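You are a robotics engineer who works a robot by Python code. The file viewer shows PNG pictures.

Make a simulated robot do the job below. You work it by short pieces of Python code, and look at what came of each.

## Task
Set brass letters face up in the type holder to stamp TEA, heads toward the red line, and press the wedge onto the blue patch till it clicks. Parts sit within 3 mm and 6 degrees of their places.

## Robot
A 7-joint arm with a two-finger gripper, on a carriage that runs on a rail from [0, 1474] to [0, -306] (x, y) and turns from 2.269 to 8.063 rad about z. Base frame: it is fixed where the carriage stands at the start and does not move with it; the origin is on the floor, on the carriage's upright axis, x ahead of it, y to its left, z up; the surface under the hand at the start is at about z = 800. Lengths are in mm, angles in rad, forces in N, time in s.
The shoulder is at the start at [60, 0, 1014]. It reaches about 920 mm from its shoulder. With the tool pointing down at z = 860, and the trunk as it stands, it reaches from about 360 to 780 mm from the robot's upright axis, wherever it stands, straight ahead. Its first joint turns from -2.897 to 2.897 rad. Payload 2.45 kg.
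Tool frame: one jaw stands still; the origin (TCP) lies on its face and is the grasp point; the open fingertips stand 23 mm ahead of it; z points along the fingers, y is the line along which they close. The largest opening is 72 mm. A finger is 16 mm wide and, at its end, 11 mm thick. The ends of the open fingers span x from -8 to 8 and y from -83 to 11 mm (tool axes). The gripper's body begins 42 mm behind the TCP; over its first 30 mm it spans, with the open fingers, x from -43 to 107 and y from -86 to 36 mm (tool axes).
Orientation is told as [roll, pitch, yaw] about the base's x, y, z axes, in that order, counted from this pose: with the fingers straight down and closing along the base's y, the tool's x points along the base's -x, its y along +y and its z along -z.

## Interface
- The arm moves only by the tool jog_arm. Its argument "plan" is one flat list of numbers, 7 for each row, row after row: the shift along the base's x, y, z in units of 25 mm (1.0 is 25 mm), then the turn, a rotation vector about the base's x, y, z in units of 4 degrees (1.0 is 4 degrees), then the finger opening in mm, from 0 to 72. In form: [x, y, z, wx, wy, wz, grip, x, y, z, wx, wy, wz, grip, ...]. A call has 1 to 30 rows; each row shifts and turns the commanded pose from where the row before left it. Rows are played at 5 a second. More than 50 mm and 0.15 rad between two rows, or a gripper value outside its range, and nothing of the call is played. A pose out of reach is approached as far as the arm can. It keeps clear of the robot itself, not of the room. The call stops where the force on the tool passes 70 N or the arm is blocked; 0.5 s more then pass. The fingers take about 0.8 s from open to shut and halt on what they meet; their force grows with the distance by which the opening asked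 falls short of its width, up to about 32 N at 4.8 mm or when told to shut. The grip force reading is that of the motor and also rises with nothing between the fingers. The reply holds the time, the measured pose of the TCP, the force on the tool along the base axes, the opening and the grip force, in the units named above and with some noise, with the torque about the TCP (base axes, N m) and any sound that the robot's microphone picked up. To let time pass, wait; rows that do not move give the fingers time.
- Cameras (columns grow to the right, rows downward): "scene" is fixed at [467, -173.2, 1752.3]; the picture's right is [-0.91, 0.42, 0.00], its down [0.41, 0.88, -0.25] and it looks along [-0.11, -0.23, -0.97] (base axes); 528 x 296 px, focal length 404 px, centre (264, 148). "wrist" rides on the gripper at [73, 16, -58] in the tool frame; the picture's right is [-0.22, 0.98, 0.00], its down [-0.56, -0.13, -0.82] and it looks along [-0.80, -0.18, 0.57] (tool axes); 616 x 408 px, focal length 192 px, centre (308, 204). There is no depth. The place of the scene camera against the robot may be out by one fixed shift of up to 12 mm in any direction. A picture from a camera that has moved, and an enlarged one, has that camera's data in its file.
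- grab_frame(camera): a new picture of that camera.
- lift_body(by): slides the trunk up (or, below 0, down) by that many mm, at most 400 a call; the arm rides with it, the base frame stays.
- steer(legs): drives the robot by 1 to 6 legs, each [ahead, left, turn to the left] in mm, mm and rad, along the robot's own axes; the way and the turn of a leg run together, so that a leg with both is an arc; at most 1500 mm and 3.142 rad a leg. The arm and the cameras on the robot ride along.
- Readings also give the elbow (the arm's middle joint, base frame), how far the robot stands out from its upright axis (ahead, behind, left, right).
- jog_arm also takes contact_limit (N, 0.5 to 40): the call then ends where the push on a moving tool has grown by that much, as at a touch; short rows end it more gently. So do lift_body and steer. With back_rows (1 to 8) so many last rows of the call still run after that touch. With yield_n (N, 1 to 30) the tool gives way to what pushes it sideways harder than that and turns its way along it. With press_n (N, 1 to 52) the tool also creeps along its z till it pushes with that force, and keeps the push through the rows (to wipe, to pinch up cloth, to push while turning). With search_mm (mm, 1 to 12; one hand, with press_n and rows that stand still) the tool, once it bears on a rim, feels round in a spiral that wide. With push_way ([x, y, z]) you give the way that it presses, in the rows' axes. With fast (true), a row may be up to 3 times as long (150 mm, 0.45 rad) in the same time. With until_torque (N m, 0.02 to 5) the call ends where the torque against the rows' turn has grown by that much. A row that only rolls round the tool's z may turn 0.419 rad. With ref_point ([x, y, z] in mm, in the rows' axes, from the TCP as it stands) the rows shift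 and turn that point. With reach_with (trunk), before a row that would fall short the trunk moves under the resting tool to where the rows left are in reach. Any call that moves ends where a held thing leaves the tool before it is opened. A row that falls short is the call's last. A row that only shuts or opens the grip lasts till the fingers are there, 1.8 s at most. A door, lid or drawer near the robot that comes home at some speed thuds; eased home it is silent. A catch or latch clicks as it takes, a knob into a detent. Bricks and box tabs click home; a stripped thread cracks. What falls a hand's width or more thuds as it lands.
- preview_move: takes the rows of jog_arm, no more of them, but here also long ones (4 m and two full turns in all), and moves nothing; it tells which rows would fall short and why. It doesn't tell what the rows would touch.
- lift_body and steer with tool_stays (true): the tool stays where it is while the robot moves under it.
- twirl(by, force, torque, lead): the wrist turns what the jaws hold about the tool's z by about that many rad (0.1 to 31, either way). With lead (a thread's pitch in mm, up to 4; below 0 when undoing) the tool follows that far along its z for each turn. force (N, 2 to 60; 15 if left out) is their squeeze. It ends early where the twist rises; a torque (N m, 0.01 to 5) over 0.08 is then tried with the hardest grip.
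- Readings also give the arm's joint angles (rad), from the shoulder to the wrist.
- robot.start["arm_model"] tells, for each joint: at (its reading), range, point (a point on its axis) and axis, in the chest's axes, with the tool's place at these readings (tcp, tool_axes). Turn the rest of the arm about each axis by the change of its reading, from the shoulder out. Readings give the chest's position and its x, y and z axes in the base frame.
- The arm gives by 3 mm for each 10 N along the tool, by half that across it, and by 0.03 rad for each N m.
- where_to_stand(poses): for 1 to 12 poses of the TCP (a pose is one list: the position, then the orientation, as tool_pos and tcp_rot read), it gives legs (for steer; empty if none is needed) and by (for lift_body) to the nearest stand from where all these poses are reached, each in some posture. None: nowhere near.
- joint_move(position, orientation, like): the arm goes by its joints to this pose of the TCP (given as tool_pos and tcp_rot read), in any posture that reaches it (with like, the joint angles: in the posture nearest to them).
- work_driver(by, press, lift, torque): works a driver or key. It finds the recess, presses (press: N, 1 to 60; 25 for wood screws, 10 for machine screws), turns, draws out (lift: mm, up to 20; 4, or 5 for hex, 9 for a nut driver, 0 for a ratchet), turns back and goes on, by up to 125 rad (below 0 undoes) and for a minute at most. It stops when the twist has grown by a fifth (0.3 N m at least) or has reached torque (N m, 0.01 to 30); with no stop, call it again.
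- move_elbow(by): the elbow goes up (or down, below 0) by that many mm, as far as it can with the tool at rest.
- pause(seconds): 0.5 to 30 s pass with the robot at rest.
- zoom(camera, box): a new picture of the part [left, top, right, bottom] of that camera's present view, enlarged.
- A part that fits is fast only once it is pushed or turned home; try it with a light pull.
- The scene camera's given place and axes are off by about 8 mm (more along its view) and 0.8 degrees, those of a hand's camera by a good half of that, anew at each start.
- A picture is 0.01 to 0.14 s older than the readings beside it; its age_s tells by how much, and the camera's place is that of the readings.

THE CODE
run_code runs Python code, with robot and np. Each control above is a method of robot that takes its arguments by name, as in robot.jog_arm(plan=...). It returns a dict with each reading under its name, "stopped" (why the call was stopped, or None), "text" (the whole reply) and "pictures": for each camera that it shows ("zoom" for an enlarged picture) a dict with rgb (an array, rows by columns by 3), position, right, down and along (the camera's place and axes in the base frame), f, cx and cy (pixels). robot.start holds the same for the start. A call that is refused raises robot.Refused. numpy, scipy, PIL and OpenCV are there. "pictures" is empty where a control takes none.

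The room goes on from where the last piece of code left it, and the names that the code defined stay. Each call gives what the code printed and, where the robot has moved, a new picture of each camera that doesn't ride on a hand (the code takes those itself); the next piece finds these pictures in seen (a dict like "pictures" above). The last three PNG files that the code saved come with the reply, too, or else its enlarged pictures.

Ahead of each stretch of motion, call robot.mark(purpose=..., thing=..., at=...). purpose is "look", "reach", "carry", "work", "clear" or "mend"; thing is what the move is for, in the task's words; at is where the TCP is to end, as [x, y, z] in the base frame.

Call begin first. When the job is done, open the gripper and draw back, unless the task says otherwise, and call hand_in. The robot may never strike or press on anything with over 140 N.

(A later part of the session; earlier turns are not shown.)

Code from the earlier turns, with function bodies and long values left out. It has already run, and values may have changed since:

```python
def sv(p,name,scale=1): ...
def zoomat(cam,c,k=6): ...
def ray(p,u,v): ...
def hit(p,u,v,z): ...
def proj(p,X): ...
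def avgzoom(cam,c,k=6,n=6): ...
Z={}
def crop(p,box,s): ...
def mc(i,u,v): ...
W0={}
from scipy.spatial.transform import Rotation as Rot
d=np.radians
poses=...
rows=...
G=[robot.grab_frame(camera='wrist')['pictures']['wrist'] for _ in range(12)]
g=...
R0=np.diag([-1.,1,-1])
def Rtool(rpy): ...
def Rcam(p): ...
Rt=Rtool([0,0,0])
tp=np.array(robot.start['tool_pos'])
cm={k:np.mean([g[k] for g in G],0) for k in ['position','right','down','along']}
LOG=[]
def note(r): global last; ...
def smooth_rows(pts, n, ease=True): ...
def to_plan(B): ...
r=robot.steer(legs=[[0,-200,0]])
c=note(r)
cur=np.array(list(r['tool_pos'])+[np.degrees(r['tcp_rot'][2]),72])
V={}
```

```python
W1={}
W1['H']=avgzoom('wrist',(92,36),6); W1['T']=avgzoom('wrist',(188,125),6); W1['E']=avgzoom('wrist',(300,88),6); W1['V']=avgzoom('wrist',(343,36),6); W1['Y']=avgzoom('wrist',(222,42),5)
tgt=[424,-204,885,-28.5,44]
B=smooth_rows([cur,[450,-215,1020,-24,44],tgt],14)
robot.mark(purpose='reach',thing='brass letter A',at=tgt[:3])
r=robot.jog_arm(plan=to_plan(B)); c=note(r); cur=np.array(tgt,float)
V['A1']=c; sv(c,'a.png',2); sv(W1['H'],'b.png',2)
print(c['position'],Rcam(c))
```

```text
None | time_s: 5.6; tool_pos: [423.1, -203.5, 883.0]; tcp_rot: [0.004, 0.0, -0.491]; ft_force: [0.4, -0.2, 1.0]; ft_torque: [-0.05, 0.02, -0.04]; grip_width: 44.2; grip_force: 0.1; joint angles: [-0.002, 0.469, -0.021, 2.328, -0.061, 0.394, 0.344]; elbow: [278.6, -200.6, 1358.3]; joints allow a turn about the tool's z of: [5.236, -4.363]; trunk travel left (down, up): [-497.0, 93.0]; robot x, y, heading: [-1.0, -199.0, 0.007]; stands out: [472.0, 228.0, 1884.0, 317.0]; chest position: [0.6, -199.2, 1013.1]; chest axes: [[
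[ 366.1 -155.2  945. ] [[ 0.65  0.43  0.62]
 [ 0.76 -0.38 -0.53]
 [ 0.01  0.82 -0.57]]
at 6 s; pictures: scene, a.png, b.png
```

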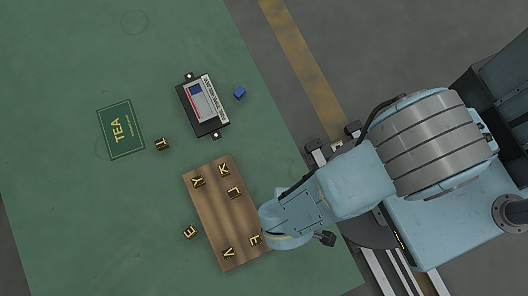

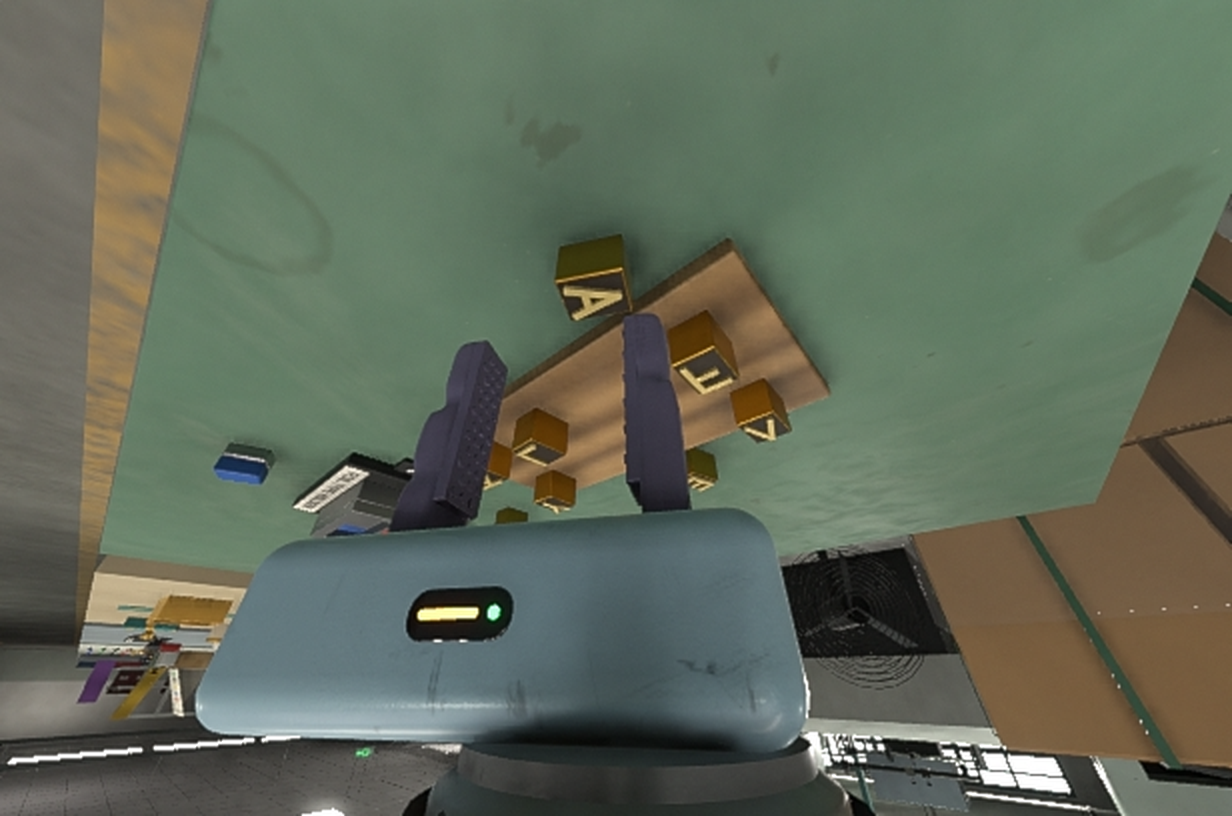

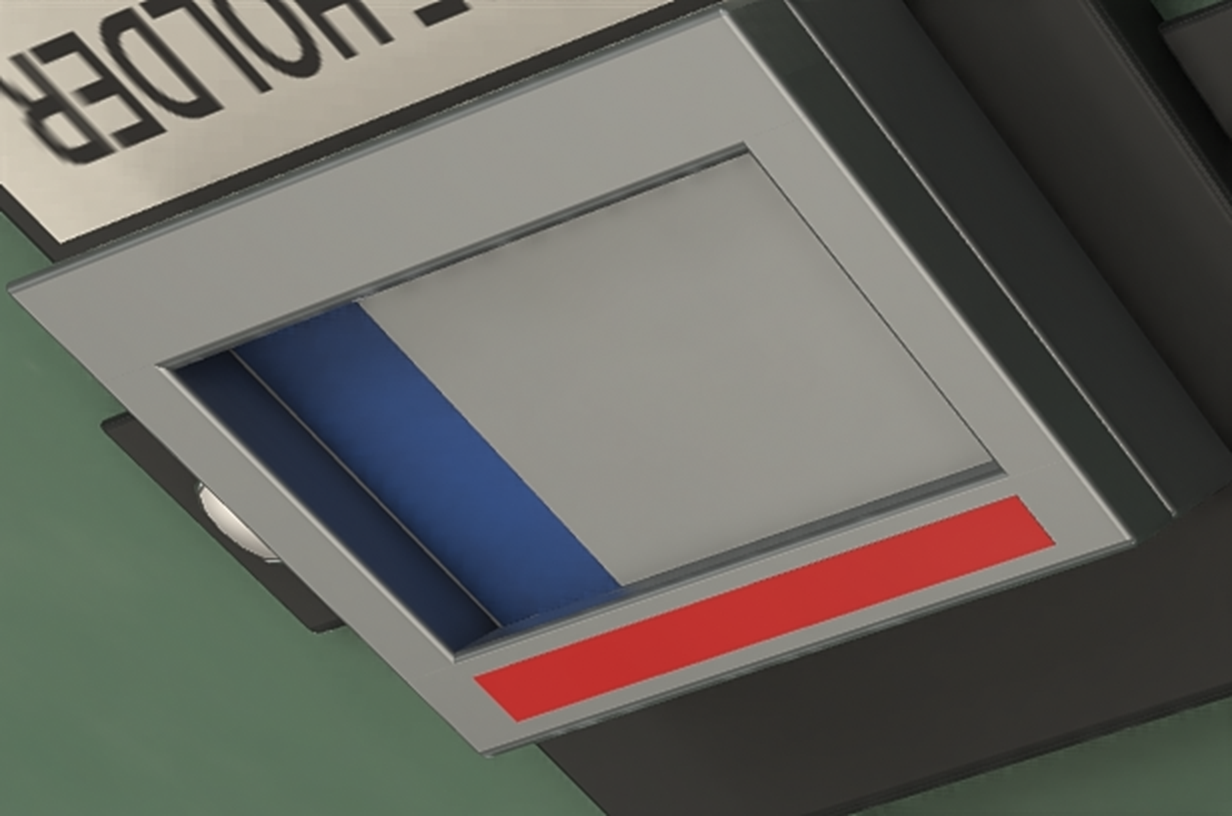

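```python
W2={}
W2['A']=avgzoom('wrist',(298,142),6); W2['Fm']=avgzoom('wrist',(240,195),6); W2['W']=avgzoom('wrist',(150,240),6); W2['FV']=avgzoom('wrist',(365,188),5); W2['LY']=avgzoom('wrist',(272,230),6)
sv(W2['A'],'a.png',2); sv(W2['Fm'],'b.png',2); sv(W2['W'],'c.png',2)
for r_,c_ in LOG:
    Rt=Rtool(r_['tcp_rot']); print(Rt.T@(c_['position']-np.array(r_['tool_pos'])), np.round(Rt.T@Rcam(c_),4).tolist())
```

```text
[ 73.79  16.74 -59.04] [[-0.218, -0.5579, -0.8008], [0.976, -0.1269, -0.1772], [-0.0027, -0.8202, 0.5721]]
[ 73.04  15.97 -61.94] [[-0.2202, -0.558, -0.8001], [0.9755, -0.1269, -0.1799], [-0.0012, -0.8201, 0.5722]]
at 6 s; pictures: a.png, b.png, c.png
```

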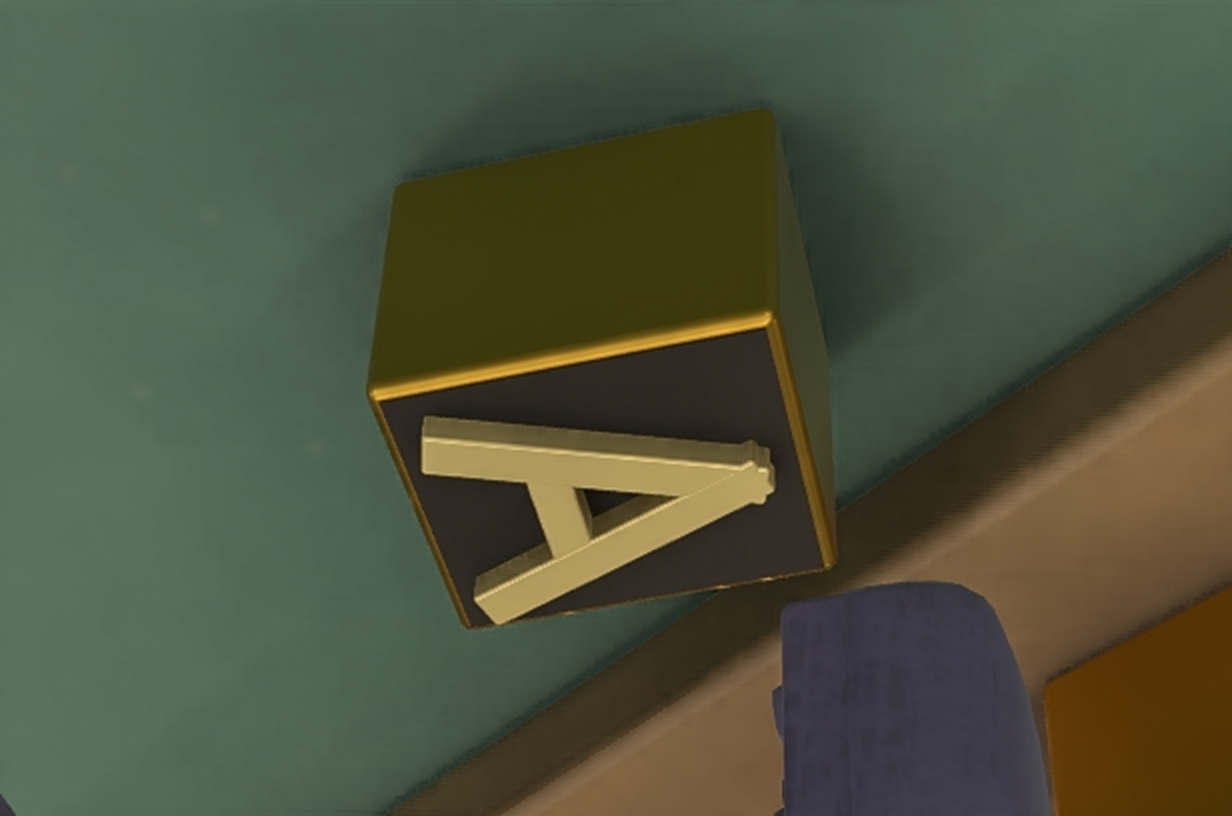

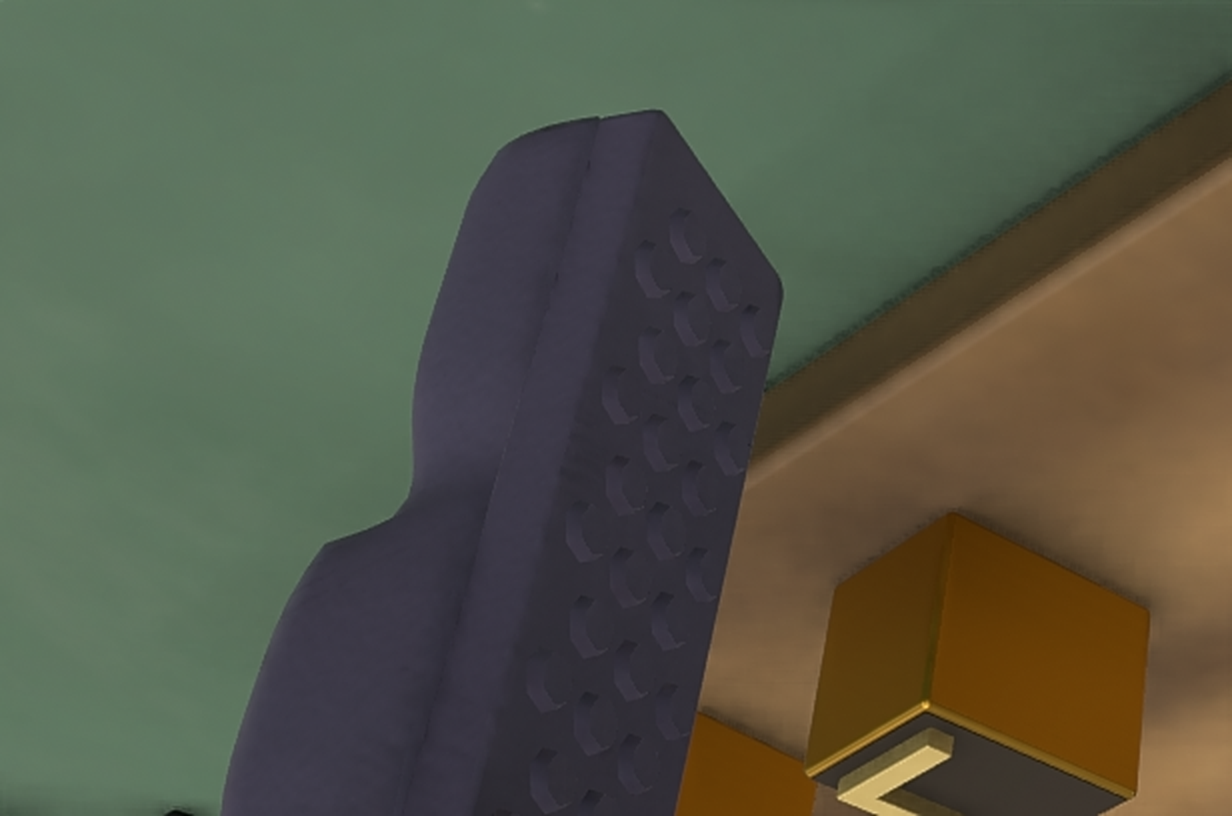

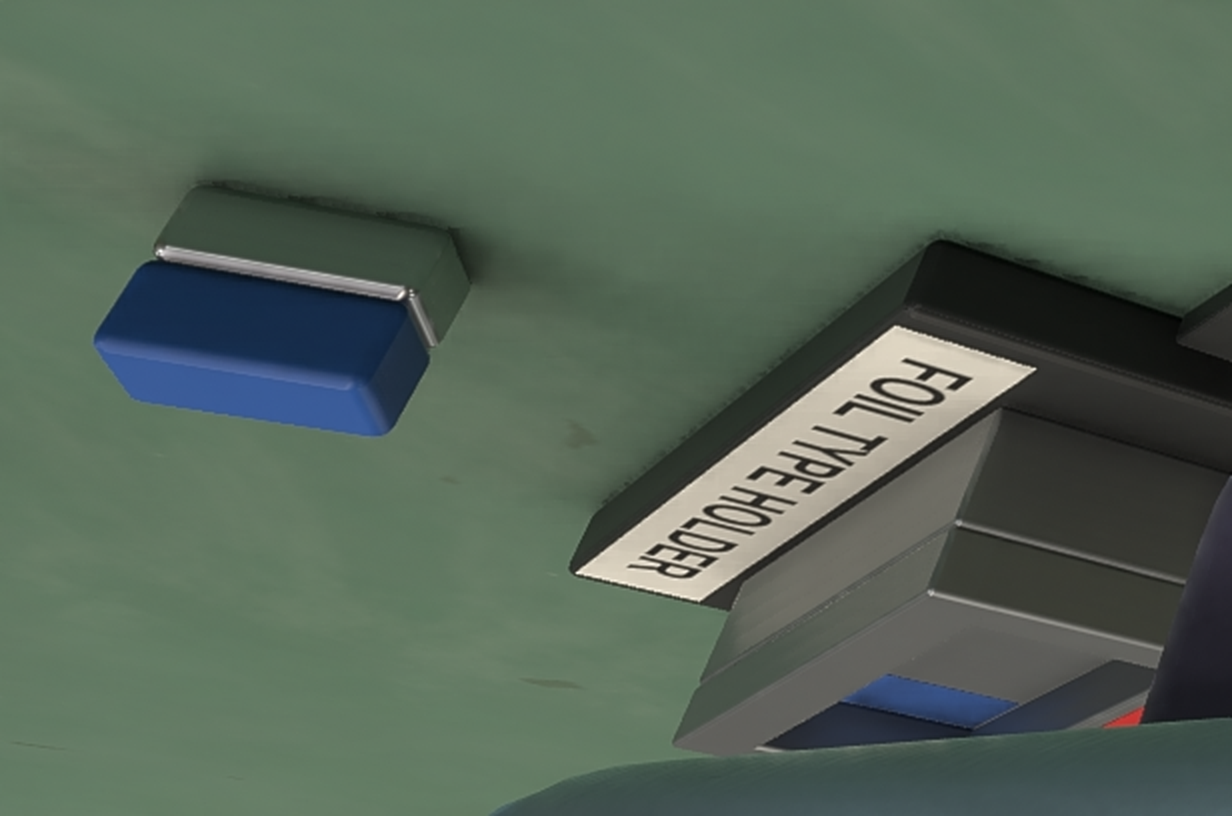

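```python
sv(W2['FV'],'a.png',2); sv(W2['LY'],'b.png',2); sv(W1['T'],'c.png',2)
```

```text
at 6 s; pictures: a.png, b.png, c.png
```

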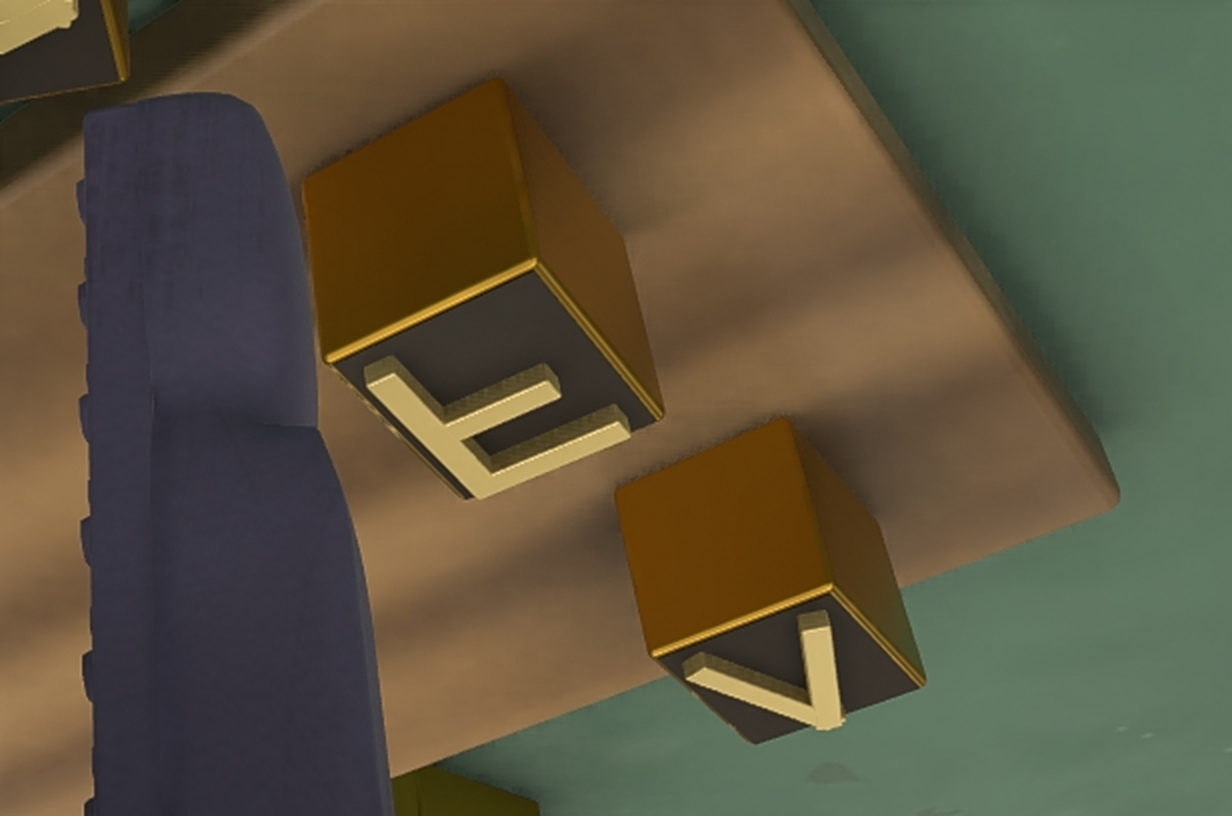

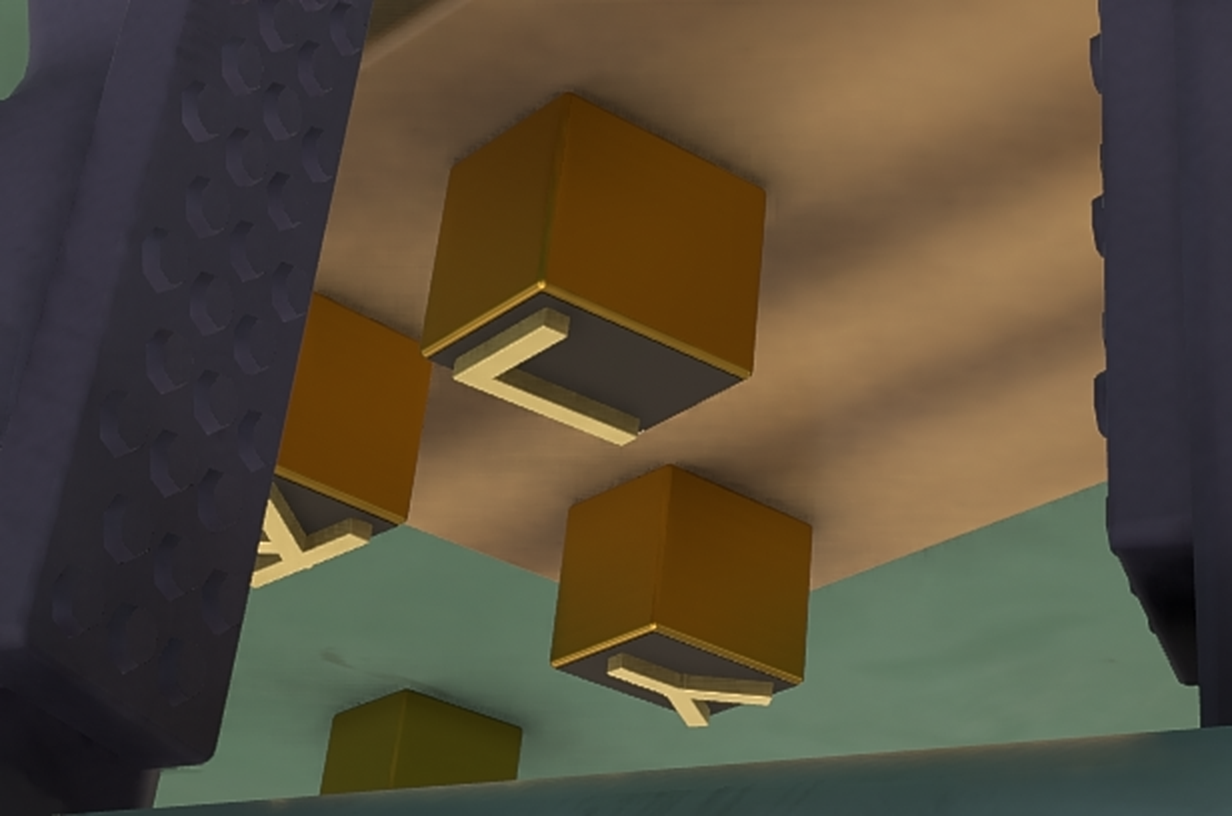

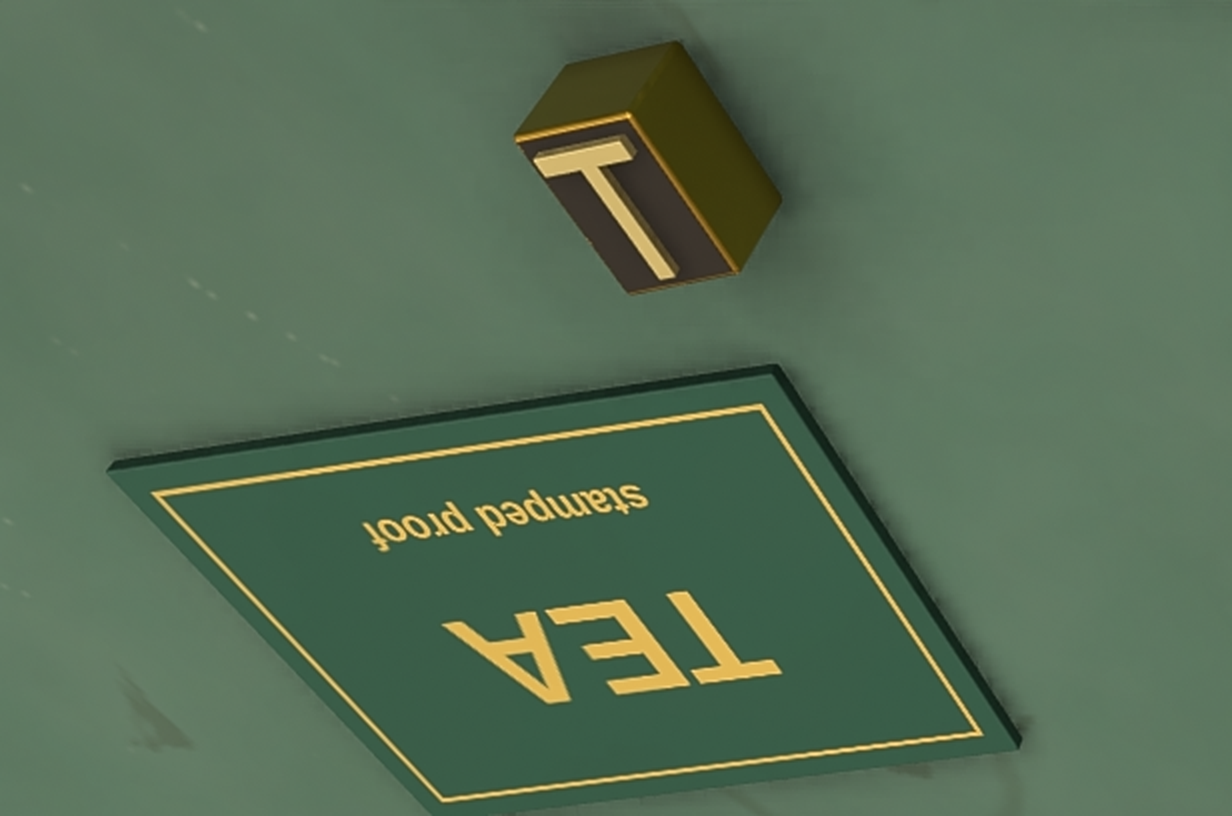

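```python
sv(W1['E'],'a.png',2); sv(W1['V'],'b.png',2); sv(W1['Y'],'c.png',2)
```

```text
at 6 s; pictures: a.png, b.png, c.png
```

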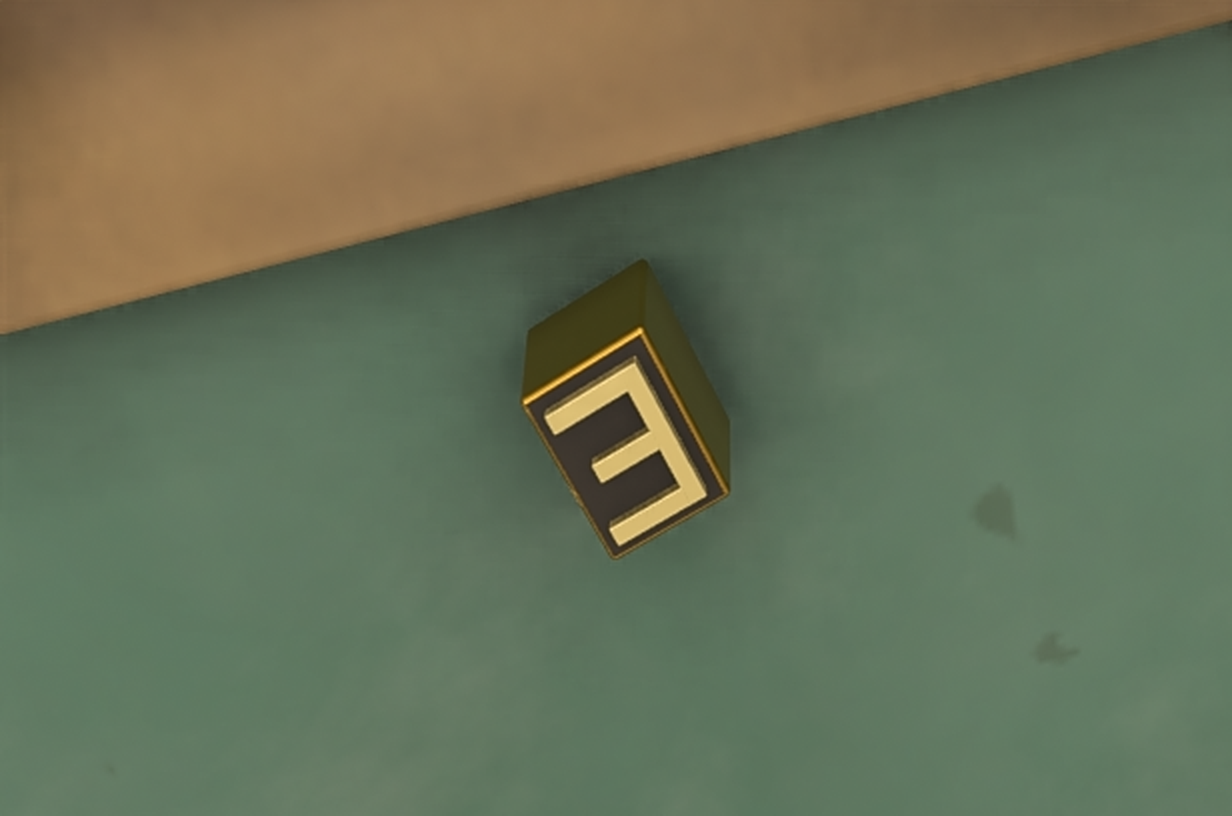

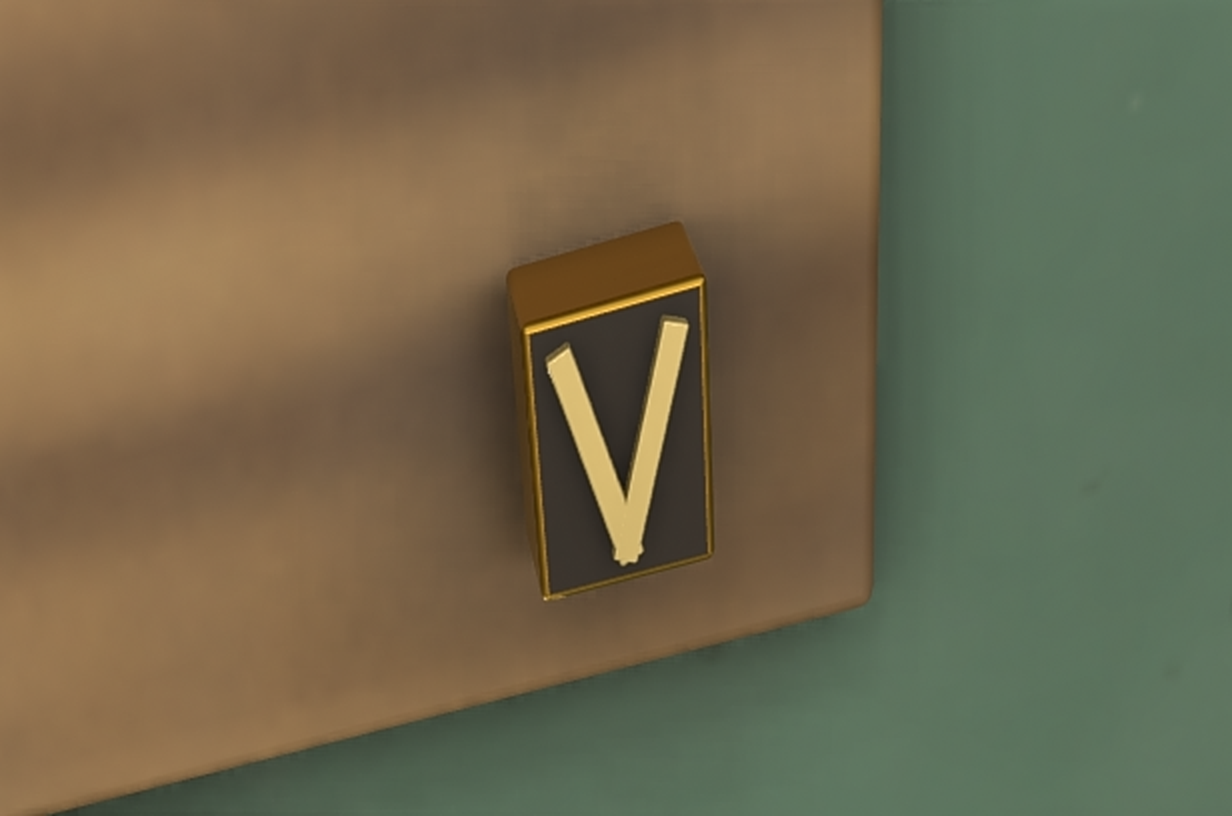

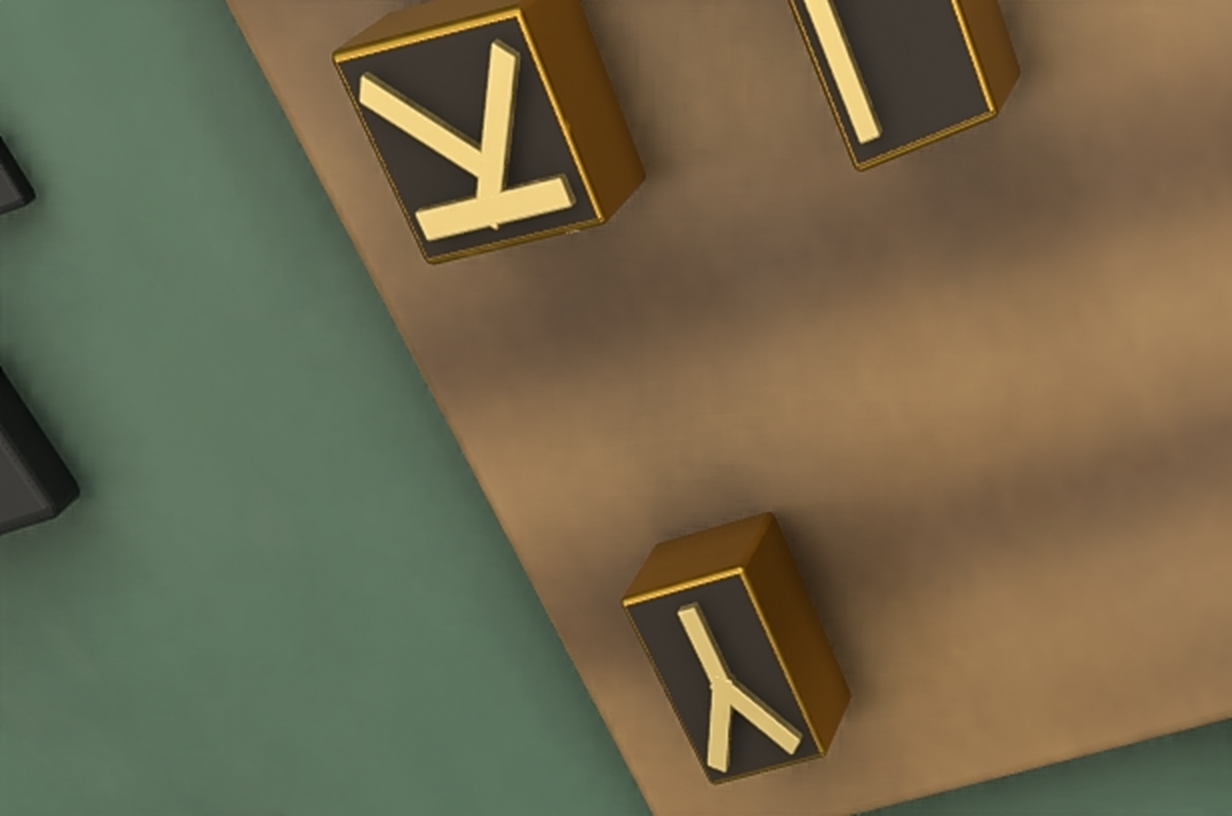

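```python
Z['FV']=avgzoom('scene',(225,243),6); Z['YKL']=avgzoom('scene',(215,180),6); Z['C6']=avgzoom('scene',(130,138),6)
sv(Z['FV'],'a.png',3); sv(Z['YKL'],'b.png',3); sv(Z['C6'],'c.png',3)
```

```text
at 6 s; pictures: a.png, b.png, c.png
```

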